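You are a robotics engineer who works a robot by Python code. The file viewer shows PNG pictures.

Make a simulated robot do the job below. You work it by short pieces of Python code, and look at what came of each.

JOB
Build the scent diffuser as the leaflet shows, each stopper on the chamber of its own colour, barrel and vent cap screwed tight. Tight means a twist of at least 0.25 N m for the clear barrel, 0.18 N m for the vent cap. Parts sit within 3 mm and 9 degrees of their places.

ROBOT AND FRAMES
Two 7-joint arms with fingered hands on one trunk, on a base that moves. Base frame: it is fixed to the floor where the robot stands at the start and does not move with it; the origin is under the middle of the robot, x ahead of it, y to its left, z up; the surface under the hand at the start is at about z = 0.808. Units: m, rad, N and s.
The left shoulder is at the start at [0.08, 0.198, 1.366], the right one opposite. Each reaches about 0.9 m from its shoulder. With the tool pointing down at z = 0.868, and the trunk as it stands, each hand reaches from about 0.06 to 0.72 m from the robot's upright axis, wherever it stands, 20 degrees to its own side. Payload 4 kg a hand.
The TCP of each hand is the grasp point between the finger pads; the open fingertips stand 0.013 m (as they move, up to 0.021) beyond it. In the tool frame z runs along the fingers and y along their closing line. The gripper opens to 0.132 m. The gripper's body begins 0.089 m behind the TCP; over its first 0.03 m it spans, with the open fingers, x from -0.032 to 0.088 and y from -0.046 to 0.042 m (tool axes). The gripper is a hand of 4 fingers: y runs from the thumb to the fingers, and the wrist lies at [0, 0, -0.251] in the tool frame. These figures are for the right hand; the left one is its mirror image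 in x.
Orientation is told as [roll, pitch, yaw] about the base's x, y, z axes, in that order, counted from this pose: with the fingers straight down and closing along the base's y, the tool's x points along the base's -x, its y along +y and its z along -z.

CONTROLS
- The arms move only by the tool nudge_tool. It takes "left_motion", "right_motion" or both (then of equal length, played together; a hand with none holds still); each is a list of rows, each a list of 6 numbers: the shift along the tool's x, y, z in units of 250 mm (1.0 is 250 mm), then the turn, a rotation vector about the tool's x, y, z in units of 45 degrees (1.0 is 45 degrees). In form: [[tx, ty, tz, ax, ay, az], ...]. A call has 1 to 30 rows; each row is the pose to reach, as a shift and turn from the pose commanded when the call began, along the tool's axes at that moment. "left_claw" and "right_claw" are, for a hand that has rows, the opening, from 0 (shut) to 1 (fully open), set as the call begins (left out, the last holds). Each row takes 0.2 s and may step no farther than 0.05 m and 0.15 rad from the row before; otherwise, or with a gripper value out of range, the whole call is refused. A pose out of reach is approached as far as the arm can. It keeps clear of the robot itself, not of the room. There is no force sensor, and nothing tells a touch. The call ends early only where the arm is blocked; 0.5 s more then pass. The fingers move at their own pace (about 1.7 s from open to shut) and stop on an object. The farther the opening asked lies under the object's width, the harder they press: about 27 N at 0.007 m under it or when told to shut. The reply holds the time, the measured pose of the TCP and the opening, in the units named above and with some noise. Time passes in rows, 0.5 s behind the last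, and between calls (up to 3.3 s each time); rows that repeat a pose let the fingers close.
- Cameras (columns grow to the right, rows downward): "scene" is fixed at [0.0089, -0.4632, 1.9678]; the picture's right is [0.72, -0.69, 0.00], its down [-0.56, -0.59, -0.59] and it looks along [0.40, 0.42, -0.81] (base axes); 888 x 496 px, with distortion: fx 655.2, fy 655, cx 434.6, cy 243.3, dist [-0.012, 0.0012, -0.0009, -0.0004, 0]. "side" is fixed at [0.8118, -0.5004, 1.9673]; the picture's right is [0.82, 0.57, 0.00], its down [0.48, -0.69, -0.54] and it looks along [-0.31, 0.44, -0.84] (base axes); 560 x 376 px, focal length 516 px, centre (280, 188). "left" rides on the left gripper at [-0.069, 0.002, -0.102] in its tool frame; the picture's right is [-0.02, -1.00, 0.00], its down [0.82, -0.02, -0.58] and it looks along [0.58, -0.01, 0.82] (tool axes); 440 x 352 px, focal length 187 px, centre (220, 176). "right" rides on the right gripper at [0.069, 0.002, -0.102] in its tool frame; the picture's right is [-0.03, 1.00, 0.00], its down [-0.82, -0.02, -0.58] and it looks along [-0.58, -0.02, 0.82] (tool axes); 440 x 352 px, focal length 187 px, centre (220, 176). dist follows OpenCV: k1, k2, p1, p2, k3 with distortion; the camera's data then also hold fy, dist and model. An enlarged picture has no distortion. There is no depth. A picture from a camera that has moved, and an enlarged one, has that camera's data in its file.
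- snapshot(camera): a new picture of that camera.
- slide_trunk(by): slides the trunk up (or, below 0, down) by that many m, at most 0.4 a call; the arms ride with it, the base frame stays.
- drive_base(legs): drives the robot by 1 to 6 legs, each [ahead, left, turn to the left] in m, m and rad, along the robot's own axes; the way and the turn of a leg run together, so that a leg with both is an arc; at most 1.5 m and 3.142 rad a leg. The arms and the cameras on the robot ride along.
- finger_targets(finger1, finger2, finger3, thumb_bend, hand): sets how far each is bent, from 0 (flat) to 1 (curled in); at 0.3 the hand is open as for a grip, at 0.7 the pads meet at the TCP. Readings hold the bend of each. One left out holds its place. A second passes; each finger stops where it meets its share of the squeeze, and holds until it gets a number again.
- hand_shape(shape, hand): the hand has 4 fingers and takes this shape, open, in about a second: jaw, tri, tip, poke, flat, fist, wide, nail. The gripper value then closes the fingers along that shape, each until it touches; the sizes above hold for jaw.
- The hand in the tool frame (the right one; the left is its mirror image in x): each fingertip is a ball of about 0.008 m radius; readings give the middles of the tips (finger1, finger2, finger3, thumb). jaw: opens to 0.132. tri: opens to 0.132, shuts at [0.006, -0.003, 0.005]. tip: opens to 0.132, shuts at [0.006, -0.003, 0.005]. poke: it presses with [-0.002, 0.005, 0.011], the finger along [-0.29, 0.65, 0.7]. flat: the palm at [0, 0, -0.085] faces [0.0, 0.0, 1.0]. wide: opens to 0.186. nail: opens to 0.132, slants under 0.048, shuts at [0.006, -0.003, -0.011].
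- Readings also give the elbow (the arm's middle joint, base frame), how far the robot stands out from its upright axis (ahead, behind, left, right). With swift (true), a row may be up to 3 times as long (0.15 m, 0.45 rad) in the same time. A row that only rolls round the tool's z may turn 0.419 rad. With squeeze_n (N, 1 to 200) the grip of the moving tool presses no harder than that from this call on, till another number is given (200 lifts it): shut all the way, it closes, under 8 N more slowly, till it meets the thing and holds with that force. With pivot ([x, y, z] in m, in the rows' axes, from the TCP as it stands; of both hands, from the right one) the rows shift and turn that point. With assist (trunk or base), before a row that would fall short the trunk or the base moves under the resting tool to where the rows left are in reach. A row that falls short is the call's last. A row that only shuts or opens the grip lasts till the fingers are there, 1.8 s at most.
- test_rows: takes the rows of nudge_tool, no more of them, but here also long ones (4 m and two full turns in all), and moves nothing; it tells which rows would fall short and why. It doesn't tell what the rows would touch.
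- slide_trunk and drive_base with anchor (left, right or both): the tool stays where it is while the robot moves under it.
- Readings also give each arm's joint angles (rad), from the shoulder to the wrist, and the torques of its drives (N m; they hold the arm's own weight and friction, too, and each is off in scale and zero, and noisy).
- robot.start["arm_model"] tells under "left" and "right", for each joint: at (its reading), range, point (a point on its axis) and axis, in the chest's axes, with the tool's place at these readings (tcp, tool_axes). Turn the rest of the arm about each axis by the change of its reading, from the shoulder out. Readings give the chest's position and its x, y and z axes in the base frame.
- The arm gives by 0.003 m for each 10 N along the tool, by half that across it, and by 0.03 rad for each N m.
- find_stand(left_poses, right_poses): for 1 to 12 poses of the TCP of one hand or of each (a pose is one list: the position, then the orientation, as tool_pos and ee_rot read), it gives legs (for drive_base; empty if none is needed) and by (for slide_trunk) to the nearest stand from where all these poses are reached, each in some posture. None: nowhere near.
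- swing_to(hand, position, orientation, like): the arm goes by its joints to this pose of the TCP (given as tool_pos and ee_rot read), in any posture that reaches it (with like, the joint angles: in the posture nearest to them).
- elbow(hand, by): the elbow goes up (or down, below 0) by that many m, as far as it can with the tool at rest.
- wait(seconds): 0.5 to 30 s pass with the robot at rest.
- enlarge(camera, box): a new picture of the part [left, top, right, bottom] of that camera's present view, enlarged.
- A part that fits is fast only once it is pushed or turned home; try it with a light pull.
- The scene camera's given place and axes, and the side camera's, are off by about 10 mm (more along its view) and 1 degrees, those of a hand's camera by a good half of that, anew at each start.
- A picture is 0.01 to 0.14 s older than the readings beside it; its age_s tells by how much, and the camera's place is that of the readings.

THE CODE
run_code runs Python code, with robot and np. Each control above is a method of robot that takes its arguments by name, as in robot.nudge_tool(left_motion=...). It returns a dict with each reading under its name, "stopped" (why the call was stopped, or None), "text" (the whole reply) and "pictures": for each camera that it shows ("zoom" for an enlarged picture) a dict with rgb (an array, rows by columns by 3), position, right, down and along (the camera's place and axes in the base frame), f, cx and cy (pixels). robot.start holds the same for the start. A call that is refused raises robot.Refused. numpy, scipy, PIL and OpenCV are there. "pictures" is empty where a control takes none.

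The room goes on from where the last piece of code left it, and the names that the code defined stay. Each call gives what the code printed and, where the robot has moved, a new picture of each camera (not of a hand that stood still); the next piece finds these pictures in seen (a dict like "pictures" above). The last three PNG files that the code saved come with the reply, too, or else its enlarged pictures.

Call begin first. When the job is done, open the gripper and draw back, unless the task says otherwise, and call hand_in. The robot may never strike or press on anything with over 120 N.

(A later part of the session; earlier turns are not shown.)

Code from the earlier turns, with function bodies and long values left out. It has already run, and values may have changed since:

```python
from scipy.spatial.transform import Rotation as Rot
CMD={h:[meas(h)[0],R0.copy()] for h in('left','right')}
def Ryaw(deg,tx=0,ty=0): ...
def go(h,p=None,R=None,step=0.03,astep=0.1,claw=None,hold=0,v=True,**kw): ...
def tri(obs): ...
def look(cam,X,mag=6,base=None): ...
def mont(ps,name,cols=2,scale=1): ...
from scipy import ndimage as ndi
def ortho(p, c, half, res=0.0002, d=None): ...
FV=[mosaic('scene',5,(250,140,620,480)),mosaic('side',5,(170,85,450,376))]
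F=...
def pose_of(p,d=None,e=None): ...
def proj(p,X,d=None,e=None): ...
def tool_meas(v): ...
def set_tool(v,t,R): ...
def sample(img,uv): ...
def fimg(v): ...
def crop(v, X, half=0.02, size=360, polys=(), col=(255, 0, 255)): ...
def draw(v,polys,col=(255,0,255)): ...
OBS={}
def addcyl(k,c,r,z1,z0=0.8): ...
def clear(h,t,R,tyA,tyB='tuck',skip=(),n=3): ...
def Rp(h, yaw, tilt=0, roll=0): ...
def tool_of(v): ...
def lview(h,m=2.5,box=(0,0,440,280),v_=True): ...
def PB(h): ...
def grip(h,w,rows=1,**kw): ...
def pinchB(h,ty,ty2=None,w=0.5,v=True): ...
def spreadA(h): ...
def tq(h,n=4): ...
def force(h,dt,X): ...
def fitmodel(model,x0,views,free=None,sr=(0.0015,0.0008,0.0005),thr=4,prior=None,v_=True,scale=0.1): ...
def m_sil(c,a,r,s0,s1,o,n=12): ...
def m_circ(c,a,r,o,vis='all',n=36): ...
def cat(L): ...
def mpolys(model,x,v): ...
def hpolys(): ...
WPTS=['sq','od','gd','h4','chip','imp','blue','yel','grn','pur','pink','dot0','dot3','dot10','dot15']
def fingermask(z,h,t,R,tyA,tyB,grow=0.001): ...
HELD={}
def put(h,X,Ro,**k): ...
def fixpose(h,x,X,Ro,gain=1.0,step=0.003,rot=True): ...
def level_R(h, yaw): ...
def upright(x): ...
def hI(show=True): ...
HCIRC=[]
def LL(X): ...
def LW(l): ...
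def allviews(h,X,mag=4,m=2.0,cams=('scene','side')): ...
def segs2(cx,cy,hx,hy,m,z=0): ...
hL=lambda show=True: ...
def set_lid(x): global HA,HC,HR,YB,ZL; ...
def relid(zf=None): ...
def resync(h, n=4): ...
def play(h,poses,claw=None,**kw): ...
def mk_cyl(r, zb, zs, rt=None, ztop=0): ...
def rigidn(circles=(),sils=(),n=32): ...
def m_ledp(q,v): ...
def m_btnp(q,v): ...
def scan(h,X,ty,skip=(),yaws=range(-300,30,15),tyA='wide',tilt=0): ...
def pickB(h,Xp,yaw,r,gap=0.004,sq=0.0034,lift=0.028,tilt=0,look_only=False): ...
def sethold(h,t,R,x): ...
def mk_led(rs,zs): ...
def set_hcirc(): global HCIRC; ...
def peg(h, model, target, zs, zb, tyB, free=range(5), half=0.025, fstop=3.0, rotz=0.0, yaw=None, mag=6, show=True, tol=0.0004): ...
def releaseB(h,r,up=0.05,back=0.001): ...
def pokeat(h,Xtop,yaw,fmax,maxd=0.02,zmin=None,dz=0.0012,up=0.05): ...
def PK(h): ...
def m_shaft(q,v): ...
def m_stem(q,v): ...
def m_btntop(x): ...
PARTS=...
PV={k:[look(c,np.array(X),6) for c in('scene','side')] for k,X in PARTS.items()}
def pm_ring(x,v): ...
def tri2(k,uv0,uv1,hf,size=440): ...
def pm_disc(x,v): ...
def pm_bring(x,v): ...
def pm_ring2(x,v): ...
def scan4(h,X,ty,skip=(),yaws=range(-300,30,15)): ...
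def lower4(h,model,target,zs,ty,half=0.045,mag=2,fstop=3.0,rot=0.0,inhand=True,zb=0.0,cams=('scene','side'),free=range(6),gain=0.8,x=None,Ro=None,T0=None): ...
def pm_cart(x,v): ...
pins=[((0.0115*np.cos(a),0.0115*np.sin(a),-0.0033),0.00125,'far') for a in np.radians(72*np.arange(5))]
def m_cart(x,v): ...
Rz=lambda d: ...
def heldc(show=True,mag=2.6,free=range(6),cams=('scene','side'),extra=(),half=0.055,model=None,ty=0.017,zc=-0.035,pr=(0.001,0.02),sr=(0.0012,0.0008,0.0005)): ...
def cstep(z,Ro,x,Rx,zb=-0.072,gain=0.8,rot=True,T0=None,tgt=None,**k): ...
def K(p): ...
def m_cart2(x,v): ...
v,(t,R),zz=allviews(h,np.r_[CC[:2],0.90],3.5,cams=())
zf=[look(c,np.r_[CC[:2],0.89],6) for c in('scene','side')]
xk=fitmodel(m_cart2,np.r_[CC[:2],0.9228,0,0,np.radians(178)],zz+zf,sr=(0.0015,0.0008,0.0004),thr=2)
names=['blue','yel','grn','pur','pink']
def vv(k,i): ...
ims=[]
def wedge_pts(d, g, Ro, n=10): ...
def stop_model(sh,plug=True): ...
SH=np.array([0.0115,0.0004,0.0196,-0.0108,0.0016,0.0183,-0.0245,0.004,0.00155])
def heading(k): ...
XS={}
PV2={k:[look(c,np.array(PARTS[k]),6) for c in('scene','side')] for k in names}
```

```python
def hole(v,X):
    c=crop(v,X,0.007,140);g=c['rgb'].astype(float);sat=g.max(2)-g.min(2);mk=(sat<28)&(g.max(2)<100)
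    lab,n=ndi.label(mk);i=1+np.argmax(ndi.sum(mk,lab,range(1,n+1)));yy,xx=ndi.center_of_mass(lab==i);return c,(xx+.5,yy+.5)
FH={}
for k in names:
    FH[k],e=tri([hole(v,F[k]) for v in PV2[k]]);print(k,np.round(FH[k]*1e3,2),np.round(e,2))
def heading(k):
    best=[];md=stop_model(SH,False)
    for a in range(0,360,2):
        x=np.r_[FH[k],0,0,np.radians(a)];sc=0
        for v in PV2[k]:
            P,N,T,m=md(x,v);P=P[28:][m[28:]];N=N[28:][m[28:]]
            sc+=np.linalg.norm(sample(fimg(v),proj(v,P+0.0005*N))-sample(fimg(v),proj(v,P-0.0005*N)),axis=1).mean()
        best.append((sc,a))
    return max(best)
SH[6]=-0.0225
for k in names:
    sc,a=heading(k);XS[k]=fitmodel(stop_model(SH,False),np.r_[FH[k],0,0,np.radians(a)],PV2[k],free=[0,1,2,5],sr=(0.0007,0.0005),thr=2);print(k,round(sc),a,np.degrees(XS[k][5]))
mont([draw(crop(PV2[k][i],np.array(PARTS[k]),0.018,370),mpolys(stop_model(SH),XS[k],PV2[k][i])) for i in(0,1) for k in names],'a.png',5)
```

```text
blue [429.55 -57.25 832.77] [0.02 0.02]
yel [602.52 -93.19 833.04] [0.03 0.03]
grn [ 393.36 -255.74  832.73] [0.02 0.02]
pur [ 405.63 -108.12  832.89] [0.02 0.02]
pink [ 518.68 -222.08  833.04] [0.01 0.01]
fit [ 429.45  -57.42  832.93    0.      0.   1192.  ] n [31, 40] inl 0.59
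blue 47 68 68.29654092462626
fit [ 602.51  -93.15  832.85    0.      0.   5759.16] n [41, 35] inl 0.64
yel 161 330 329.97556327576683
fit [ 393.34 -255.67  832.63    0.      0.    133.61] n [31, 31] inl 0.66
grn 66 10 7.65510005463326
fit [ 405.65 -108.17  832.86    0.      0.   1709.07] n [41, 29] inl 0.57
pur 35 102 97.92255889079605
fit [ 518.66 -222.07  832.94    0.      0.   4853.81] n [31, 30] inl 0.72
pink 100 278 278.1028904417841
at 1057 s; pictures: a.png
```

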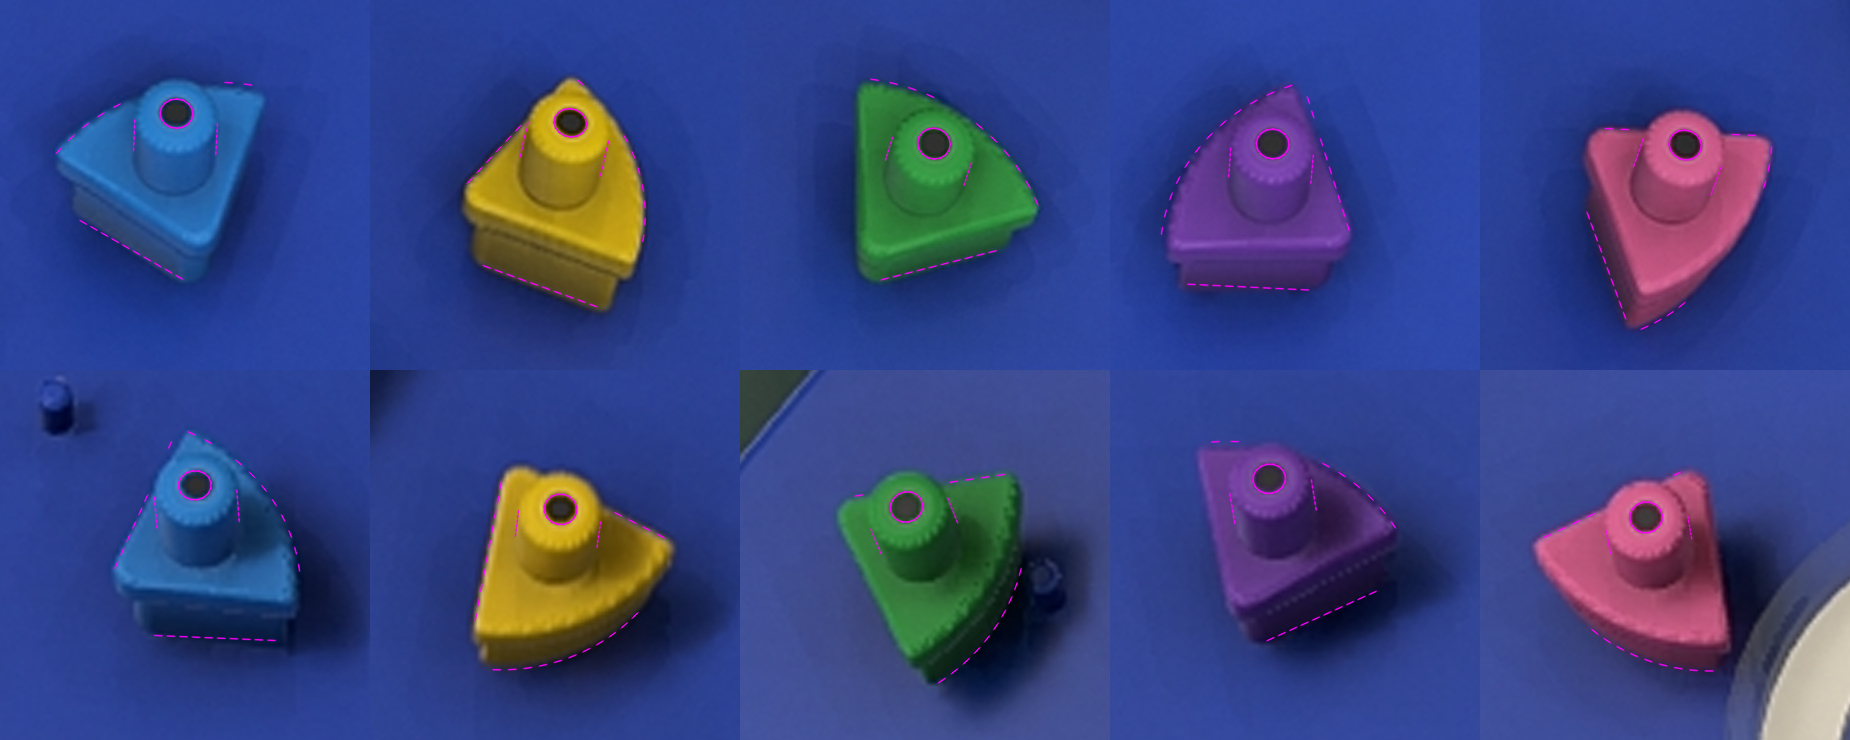

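```python
def joint(x,v):
    i=v['ki'];sh=x[20:];return stop_model(sh)(np.r_[x[4*i:4*i+3],0,0,x[4*i+3]],v)
vs=[]
for i,k in enumerate(names):
    for v in PV2[k]: v['ki']=i;vs.append(v)
xj=np.r_[np.concatenate([XS[k][[0,1,2,5]] for k in names]),SH]
xj=fitmodel(joint,xj,vs,free=[i for i in range(29) if i!=20],sr=(0.0008,0.0006,0.0004),thr=2,v_=False,prior=[0.001,0.001,0.001,0.2]*5+[0.002]*9)
SH=xj[20:].copy();print(np.round(SH*1e3,2))
for i,k in enumerate(names): XS[k]=np.r_[xj[4*i:4*i+3],0,0,xj[4*i+3]];print(k,np.round(XS[k][:3]*1e3,2),round(np.degrees(XS[k][5]),1))
mont([draw(crop(PV2[k][i],np.array(PARTS[k]),0.018,370),mpolys(stop_model(SH),XS[k],PV2[k][i])) for i in(0,1) for k in names],'a.png',5)
o=[ortho(z,np.r_[xk[:2],xk[2]],0.024,0.00008) for z in zz+zf]
mont(o,'b.png',3)
```

```text
[ 11.5    0.52  19.23 -10.79   1.46  18.   -22.86   3.27   1.5 ]
blue [429.54 -57.31 832.79] 64.1
yel [602.49 -93.24 833.15] 330.0
grn [ 393.39 -255.72  832.77] 8.9
pur [ 405.6  -108.17  832.92] 101.9
pink [ 518.64 -222.1   833.18] 277.5
at 1057 s; pictures: a.png, b.png
```

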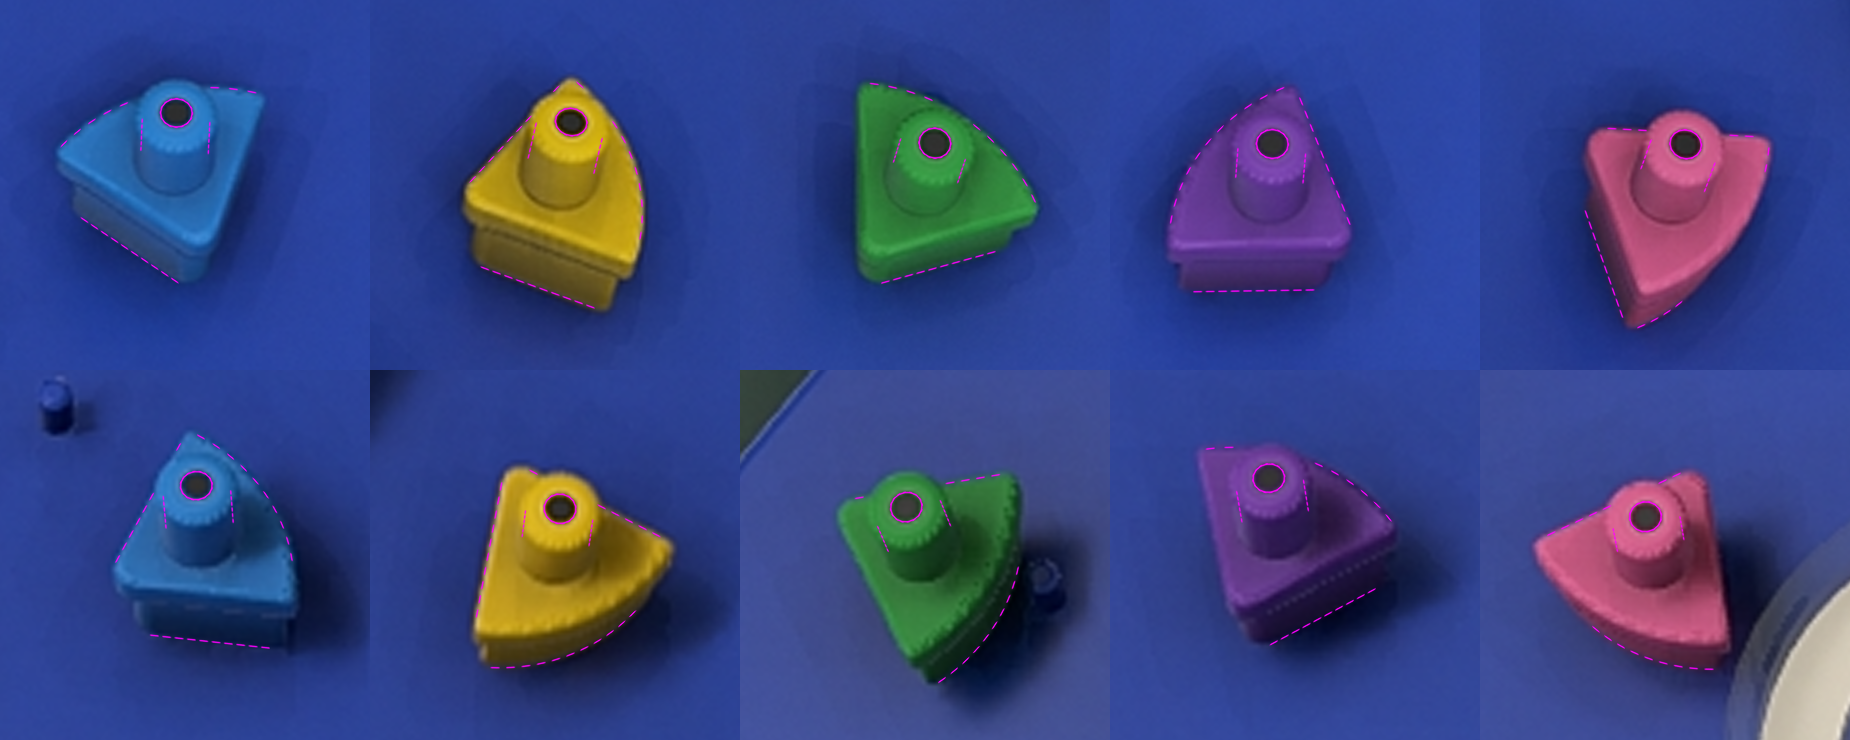

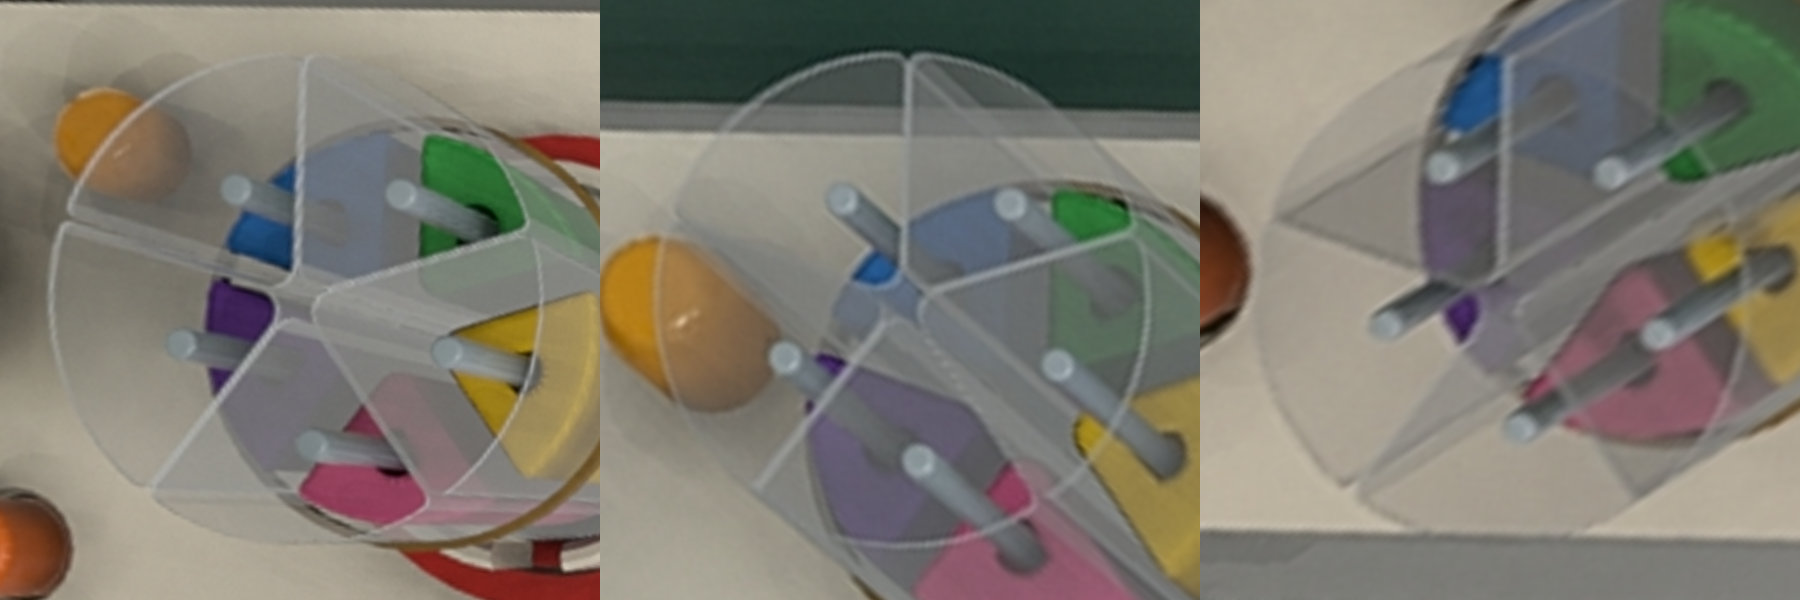

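```python
SH[7]=0.0038
m_stop=stop_model(SH)
for k in names: addcyl(k,XS[k][:2],0.004,0.833);addcyl(k+'b',XS[k][:2],0.0125,0.8225)
for k,hh,yw in [('pur','left',-168),('blue','left',-206),('blue','left',-26),('grn','left',-81),('grn','right',99),('grn','right',-81),('yel','right',60),('yel','left',-120),('pink','right',7.5),('pink','left',-172.5)]:
    R=Rp(hh,yw);Xp=np.r_[XS[k][:2],0.8312];t=Xp-R@PB(hh)
    print(k,hh,yw,clear(hh,t,R,'wide',0.016,skip=(k,k+'b')))
h='left';k='pur'
WPTS[:]=[w for w in WPTS if w!=k]
go(h,[0.37,0.17,1.0],Ryaw(-168),v=False,squeeze_n=200)
go(h,[0.39,-0.10,0.98],v=False)
grip(h,0.02,rows=4);spreadA(h)
v,t,R=pickB(h,np.r_[XS[k][:2],0.8312],-168.1,0.0038,look_only=True)
z=look(h,XS[k][:3]-[0,0,0.01],6);tool_meas(z);set_tool(z,t,R)
mont([draw(crop(q,XS[k][:3]-[0,0,0.008],0.025,560),mpolys(m_stop,XS[k],q)) for q in [z]+[look(c,XS[k][:3],6) for c in('scene','side')]],'a.png',3)
```

```text
pur left -168 [(14.2, 'matR'), (23.4, 'blueb'), (26.0, 'blue')]
blue left -206 [(-9.9, 'lidin'), (-3.1, 'ringin'), (2.0, 'collarin')]
blue left -26 [(1.9, 'lidin'), (14.2, 'matR'), (14.9, 'pur')]
grn left -81 [(14.2, 'matR'), (15.9, 'foam'), (42.6, 'pinkb')]
grn right 99 [(14.2, 'matR'), (15.9, 'foam'), (42.6, 'pinkb')]
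grn right -81 [(14.2, 'matR'), (15.9, 'foam'), (26.0, 'pink')]
yel right 60 [(7.9, 'cap'), (14.2, 'matR'), (33.6, 'barrel')]
yel left -120 [(7.9, 'cap'), (14.2, 'matR'), (33.6, 'barrel')]
pink right 7.5 [(14.2, 'matR'), (20.6, 'barrel'), (24.4, 'railR0')]
pink left -172.5 [(14.2, 'matR'), (20.6, 'barrel'), (24.4, 'railR0')]
tips [[-18.5, 18.5, 4.9], [17.6, 17.7, 4.6], [18.5, -18.4, 4.8], [-19.0, -18.4, 5.6]] w 0.0199
 align [ 0.26  0.08 -1.7 ] rot [-3.4  1.4 -0.3]
 align [ 1.11 -0.26 -3.13] rot [-3.2  1.8  0.4]
 align [ 0.77  0.49 -0.61] rot [-3.9  1.1 -0.8]
 align [-1.03  0.5   0.11] rot [-2.7  1.1 -1.2]
at 1074 s; pictures: scene, left, side, a.png
```

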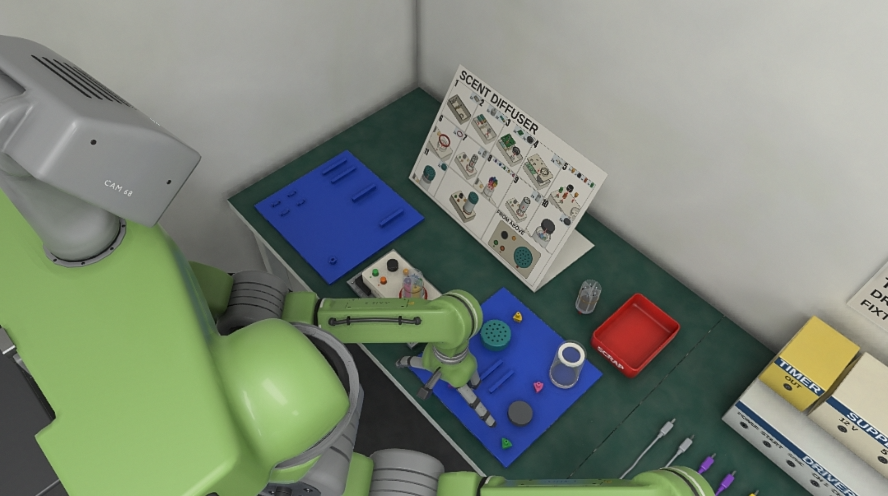

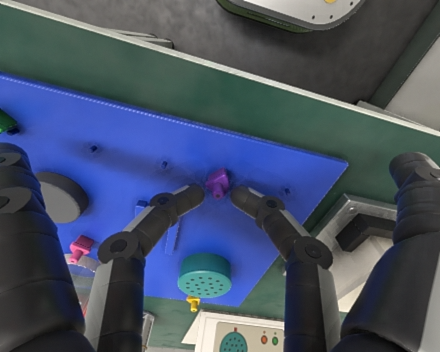

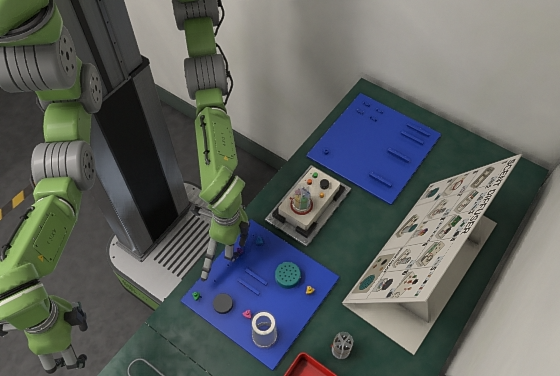

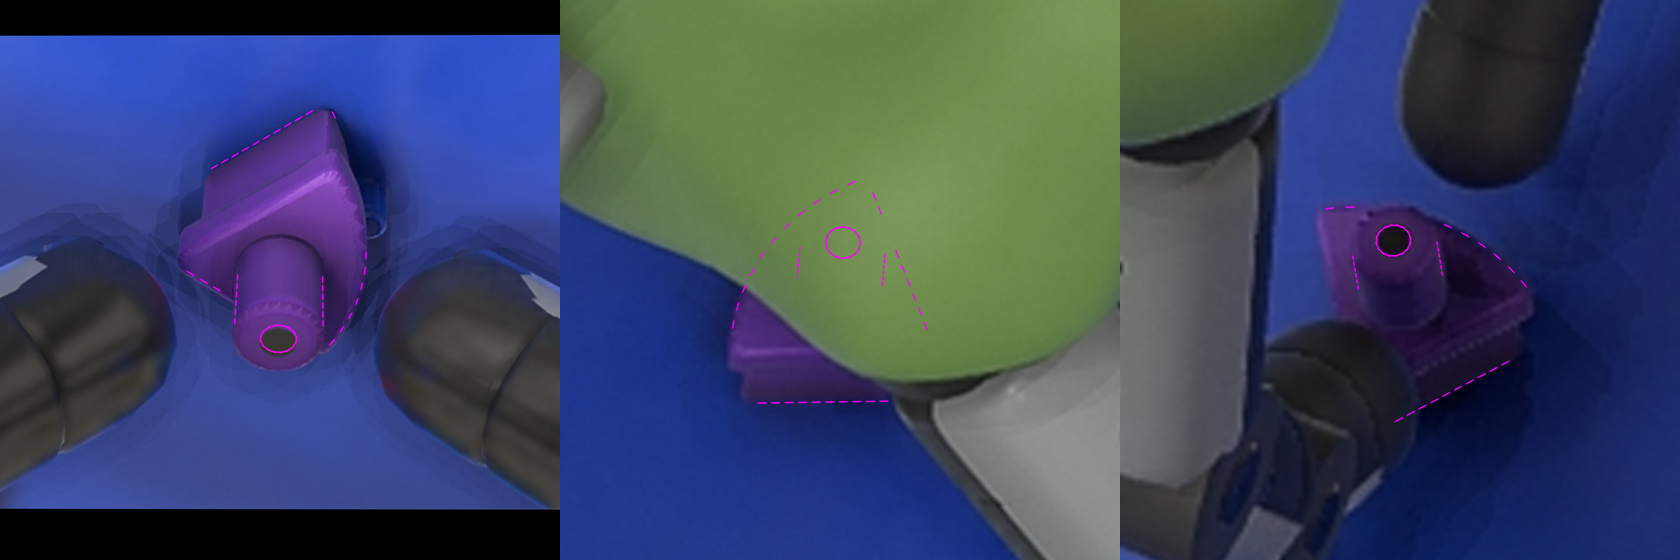

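```python
def trim(h,Pt,X,tol=0.0004,n=5,gain=0.6):
    for i in range(n):
        v=lview(h,2,v_=False);t,R=tool_of(v);d=np.array(X[:3])-(t+R@Pt);print(' trim',np.round(d*1e3,2))
        if np.abs(d).max()<tol or i==n-1: return v,t,R
        go(h,CMD[h][0]+gain*d,step=0.002,hold=1,v=False)
DONE=[]
def heldS(show=True,mag=6,free=range(6),cams=('scene','side'),model=None,tyB=0.009,pr=(0.001,0.04),sr=(0.0012,0.0007,0.0004),cart=False,half=0.028,extra=()):
    model=model or m_stop
    t,R=CMD[h];Pt,Rt=HELD[h];X=t+R@Pt+[0,0,-0.014]
    v,(t,R),zz=allviews(h,X,mag,cams=cams);zz=zz+list(extra)
    x0=np.r_[t+R@Pt,Rot.from_matrix(R@Rt).as_rotvec()]
    for z in zz: fingermask(z,h,t,R,'wide',tyB,grow=0.0003)
    R0_=R@Rt
    def mm(y,v): return model(np.r_[y[:3],Rot.from_matrix(Rot.from_rotvec(y[3:6]).as_matrix()@R0_).as_rotvec()],v)
    y=fitmodel(mm,np.r_[x0[:3],0,0,0],zz,free=free,sr=sr,thr=2,v_=False,prior=[pr[0]]*3+[pr[1]]*3)
    Rx=Rot.from_rotvec(y[3:6]).as_matrix()@R0_;x=np.r_[y[:3],Rot.from_matrix(Rx).as_rotvec()];HELD[h]=(R.T@(x[:3]-t),R.T@Rx)
    a=Rx[:,2];print('held',np.round(x[:3]*1e3,2),'lean',np.round(np.degrees(a[:2]),2),'yaw',np.round(np.degrees(np.arctan2(Rx[1,0],Rx[0,0]))%360,2),'| in hand',np.round(HELD[h][0]*1e3,2),'d',np.round(np.degrees(y[3:6]),2),'lag',np.round((t-CMD[h][0])*1e3,2))
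    if show: mont([draw(crop(z,X,half,560),mpolys(model,x,z)+(mpolys(m_cart2,xk,z) if cart else [])) for z in zz],'a.png',3)
    return x,Rx,zz
v,t,R=trim(h,PB(h),np.r_[XS[k][:2],0.8312])
pinchB(h,0.0038+0.008-0.0034,w=1.0)
v=lview(h,2,v_=False);t,R=tool_of(v);sethold(h,t,R,XS[k])
go(h,CMD[h][0]+[0,0,0.02],step=0.003,hold=2,v=False)
x,Rx,zz=heldS()
```

```text
trim [-1.04  0.48  0.1 ]
 trim [-1.01  0.6  -0.  ]
 trim [ 0.21 -0.38 -0.15]
tips [[-18.5, 103.5, -13.0], [18.1, 10.6, 5.0], [18.6, -9.6, 4.9], [-18.7, -98.9, -11.1]] [0.0, 0.68, 0.69, 0.23]
held [ 404.85 -107.06  852.96] lean [-0.45 -0.37] yaw 100.29 | in hand [17.32  0.47  3.04] d [ 0.31 -0.4  -1.59] lag [-0.65  0.88  2.13]
at 1080 s; pictures: scene, left, side, a.png
```

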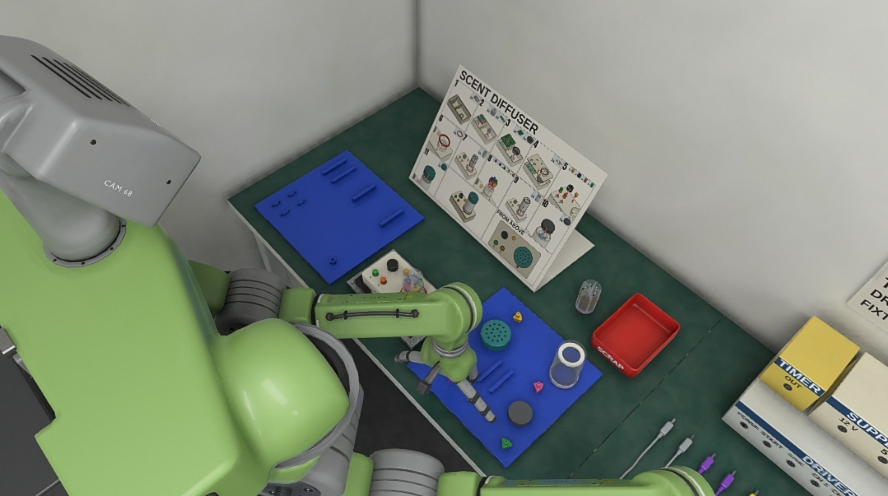

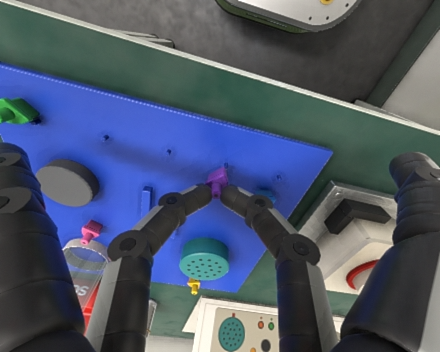

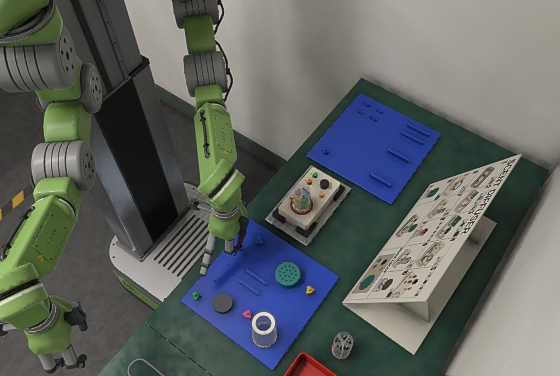

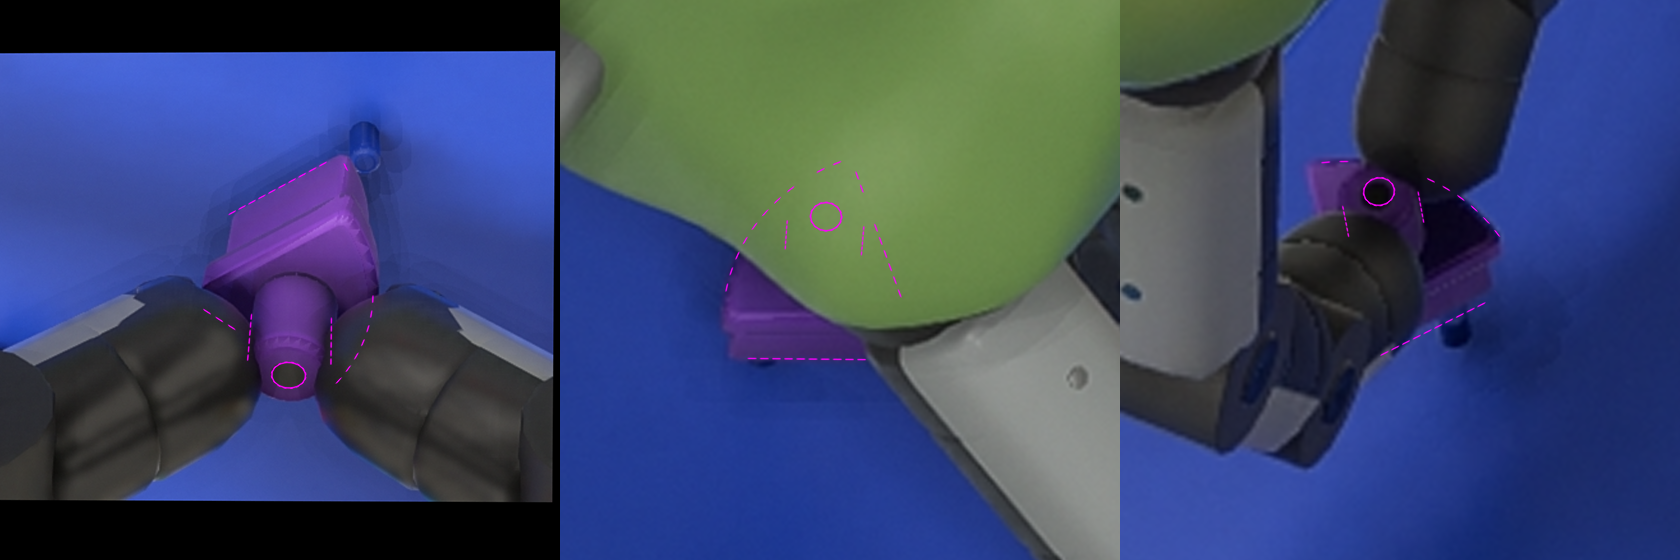

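```python
OBS.pop(k,None);OBS.pop(k+'b',None)
CH={'pink':0,'yel':72,'grn':144,'blue':216,'pur':288}
def chamber(k):
    Rk=Rot.from_rotvec(xk[3:6]).as_matrix();yw=np.degrees(np.arctan2(Rk[1,0],Rk[0,0]))+CH[k]
    return xk[:3]+0.0115*np.array([np.cos(np.radians(yw)),np.sin(np.radians(yw)),0]),Rz(yw),yw%360
tg,Rg,yg=chamber(k);print(tg,yg)
go(h,CMD[h][0]+[0,0,0.125],step=0.015,v=False)
put(h,np.r_[tg[:2],0.975],Rg,step=0.02,v=False)
put(h,np.r_[tg[:2],0.953],Rg,step=0.005,hold=2,v=False)
x,Rx,zz=heldS(cart=True,half=0.034,mag=5)
```

```text
[0.4653 0.0832 0.9221] 105.91489405007303
held [465.13  84.04 954.36] lean [0.82 0.09] yaw 107.31 | in hand [17.2   0.21  2.95] d [0.04 0.85 1.67] lag [-0.03  0.7   1.27]
at 1086 s; pictures: scene, left, side, a.png
```

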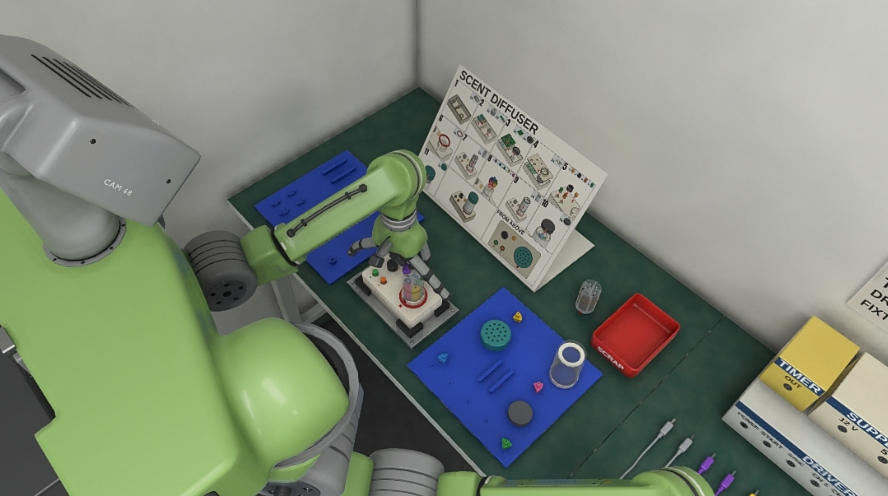

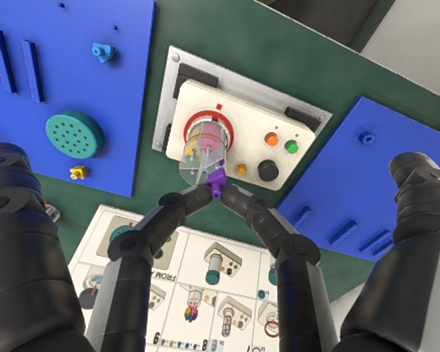

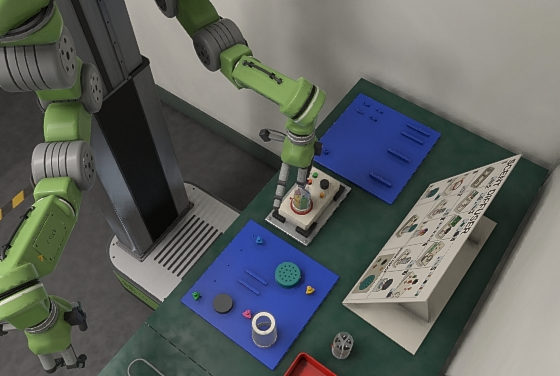

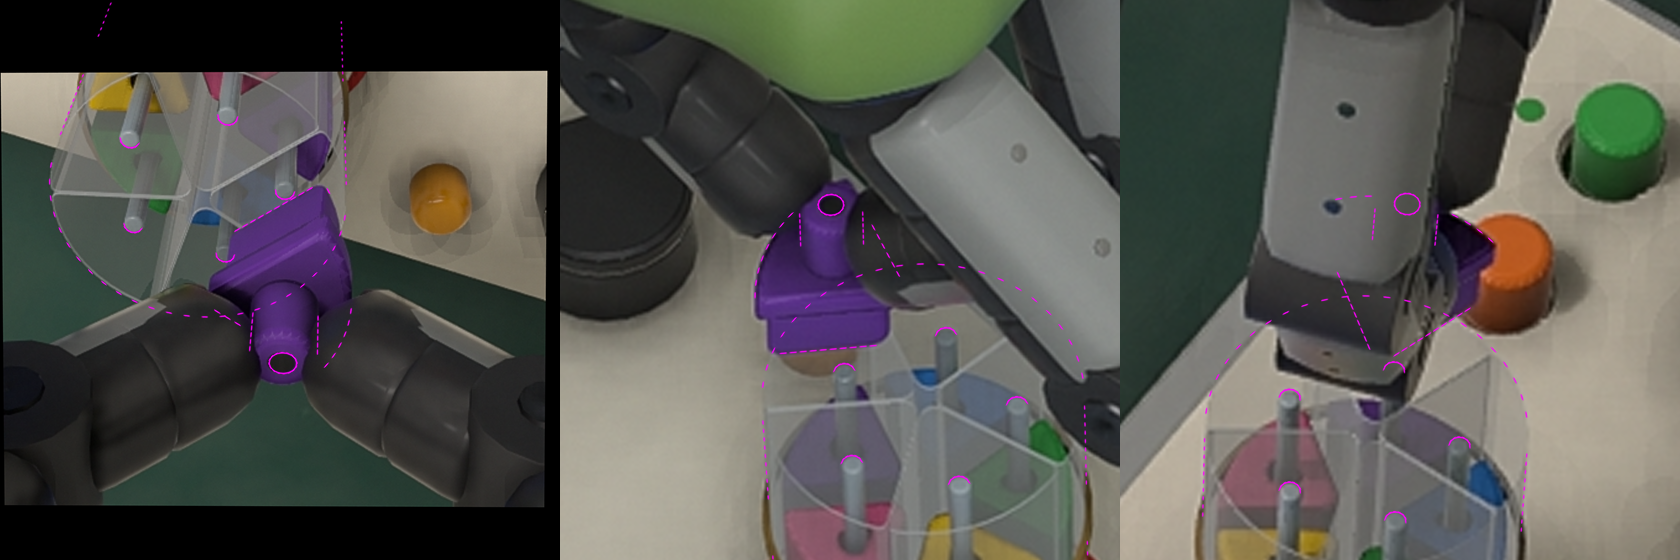

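```python
def sstep(z,x,Rx,gain=0.7,rot=True,T0=None,zb=-0.024,**k):
    end=x[:3]+zb*Rx[:,2]
    if rot: fixpose(h,x,np.r_[x[:2]+gain*(tg[:2]-x[:2]),z],Rg,step=0.002)
    else: go(h,CMD[h][0]+np.r_[gain*(tg[:2]-end[:2]),z-x[2]],step=0.002,hold=1,v=False)
    x,Rx,zz=heldS(**k);end=x[:3]+zb*Rx[:,2]
    Fz=force(h,tq(h,2)-T0,x) if T0 is not None else np.zeros(3)
    print('   z %.1f end off %s dyaw %.1f F %s'%(z*1e3,np.round((end[:2]-tg[:2])*1e3,2),(np.degrees(np.arctan2(Rx[1,0],Rx[0,0]))-yg+180)%360-180,np.round(Fz,1)))
    return x,Rx,Fz
x,Rx,Fz=sstep(0.950,x,Rx,cart=True)
x,Rx,Fz=sstep(0.9485,x,Rx,rot=False,cart=True,pr=(0.001,0.02))
T0=tq(h,3)
x,Rx,Fz=sstep(0.9465,x,Rx,rot=False,cart=True,pr=(0.001,0.02),T0=T0)
```

```text
held [464.97  82.91 949.88] lean [-0.18 -0.09] yaw 106.62 | in hand [17.    0.2   2.82] d [ 0.02 -0.43  0.29] lag [-0.09  0.07  1.08]
   z 950.0 end off [-0.29 -0.26] dyaw 0.7 F [0. 0. 0.]
held [465.3   83.19 948.25] lean [0.29 0.08] yaw 106.52 | in hand [17.19 -0.39  3.5 ] d [0.03 0.7  0.29] lag [-0.03 -0.32  1.47]
   z 948.5 end off [-0.15 -0.05] dyaw 0.6 F [0. 0. 0.]
held [465.3   83.03 946.85] lean [0.11 0.1 ] yaw 106.79 | in hand [17.14  0.05  2.92] d [-0.14 -0.33  0.19] lag [-0.18 -0.11  1.27]
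   z 946.5 end off [-0.07 -0.22] dyaw 0.9 F [ 0.3 -0.2 -0.3]
at 1090 s; pictures: scene, left, side, a.png
```

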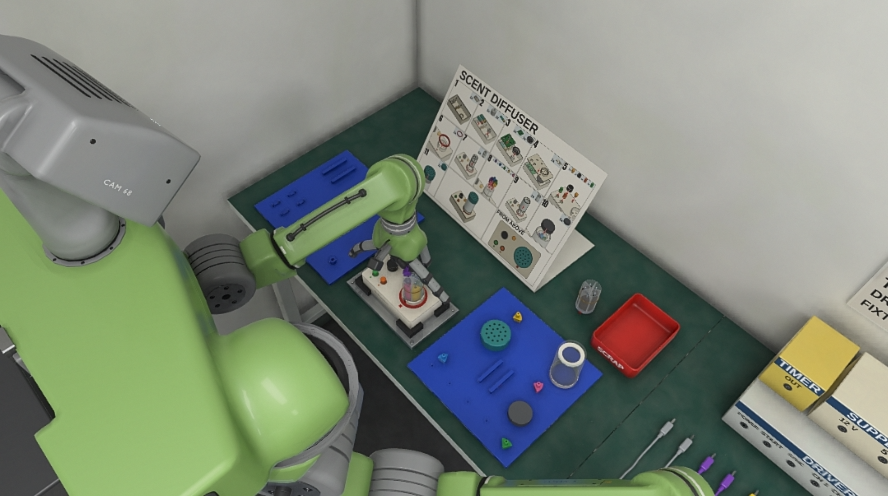

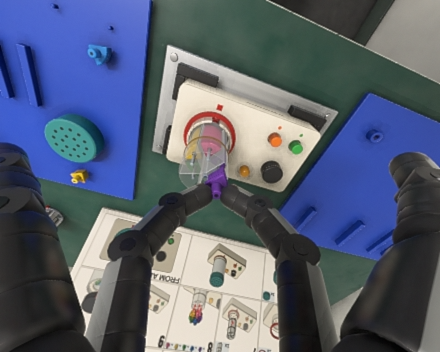

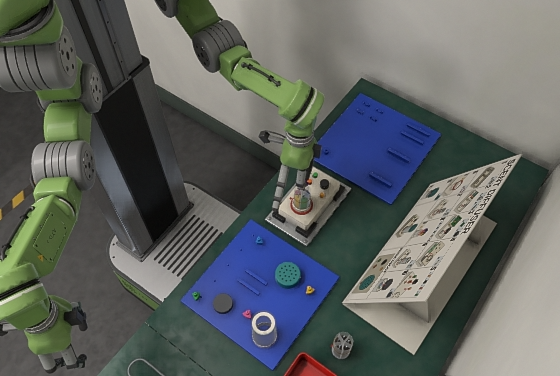

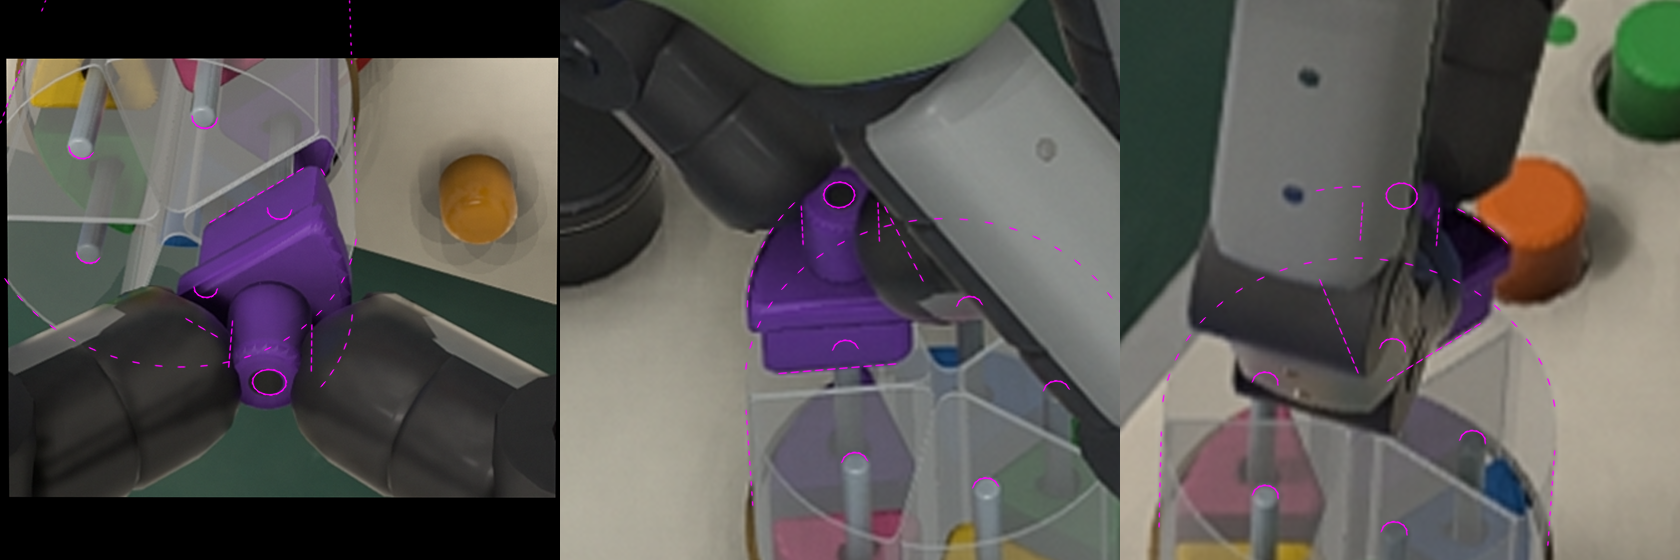

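```python
for z_ in (0.9445,0.9425,0.9405,0.9385,0.937,0.9355):
    x,Rx,Fz=sstep(z_,x,Rx,rot=False,gain=0.4,cart=True,pr=(0.001,0.02),T0=T0)
    if Fz[2]<-1.8 or x[2]>z_+0.0012 or np.abs(Rx[:2,2]).max()>0.05: print('stop');break
```

```text
held [465.2   83.33 944.03] lean [-0.28 -0.51] yaw 107.05 | in hand [17.15  0.25  2.93] d [ 0.7  -0.34  0.29] lag [-0.39  0.3   0.8 ]
   z 944.5 end off [-0.02  0.33] dyaw 1.1 F [ 0.3 -0.1 -0.2]
held [465.41  83.16 944.03] lean [1.23 1.98] yaw 105.76 | in hand [16.9  -0.    2.61] d [-2.57  1.46 -1.34] lag [0.13 0.08 2.  ]
   z 942.5 end off [-0.44 -0.88] dyaw -0.2 F [ 0.6 -0.3 -0.9]
stop
at 1092 s; pictures: scene, left, side, a.png
```

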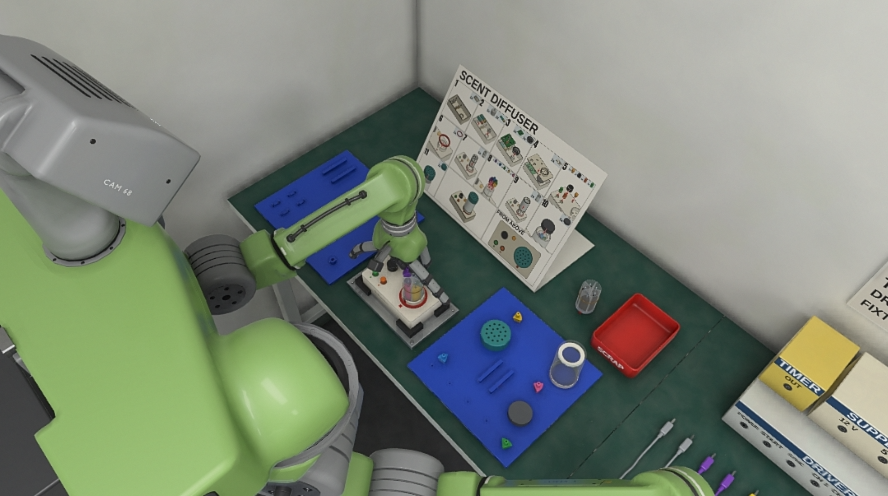

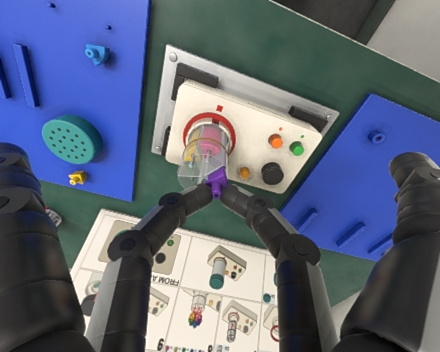

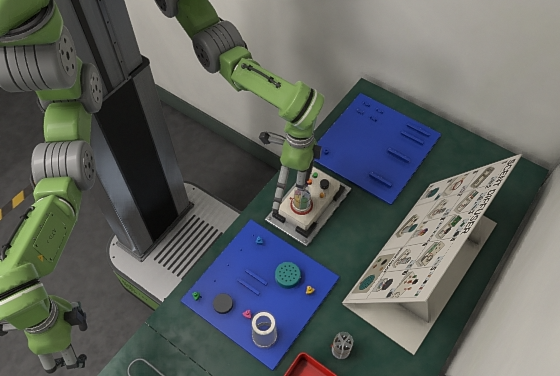

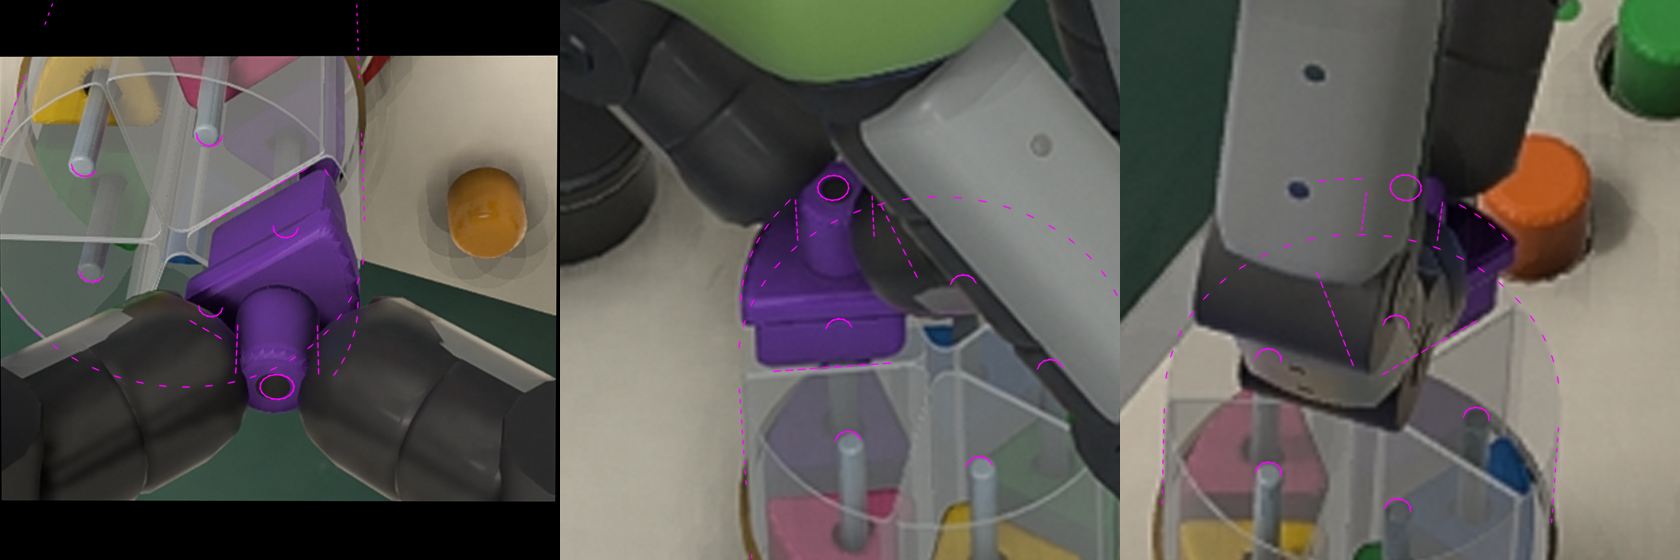

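```python
m_stop2=stop_model(SH,False)
x,Rx,zz=heldS(model=m_stop2,cart=True,pr=(0.001,0.05),mag=5)
def cartfit(zz,x0=None,free=(0,1,2),skip=()):
    pn=[p for p,kk in zip(pins,['pink','yel','grn','blue','pur']) if kk not in skip]
    mp=rigidn([(c,r,'all') for c,r,_ in pn],[],14)
    return fitmodel(mp,xk if x0 is None else x0,zz,free=free,sr=(0.0008,0.0005,0.0004),thr=2,prior=[0.001]*3+[0.02]*3)
y=cartfit(zz,skip=('pur','blue'));print(np.round((y-xk)*1e3,2))
print(np.round(force(h,tq(h,4)-T0,x),2))
mont([crop(z,x[:3]-[0,0,0.02],0.017,600) for z in zz],'b.png',3)
```

```text
held [465.66  82.77 943.63] lean [-0.95 -1.58] yaw 102.67 | in hand [16.96  0.36  2.74] d [ 3.56 -2.19 -3.09] lag [0.22 0.01 1.73]
fit [ 468.64   71.78  922.13  -15.5    -1.51 3105.17] n [42, 33, 25] inl 0.72
[ 0.16 -0.37  0.03  0.    0.    0.  ]
[ 0.12 -0.17 -0.28]
at 1094 s; pictures: scene, side, a.png, b.png
```

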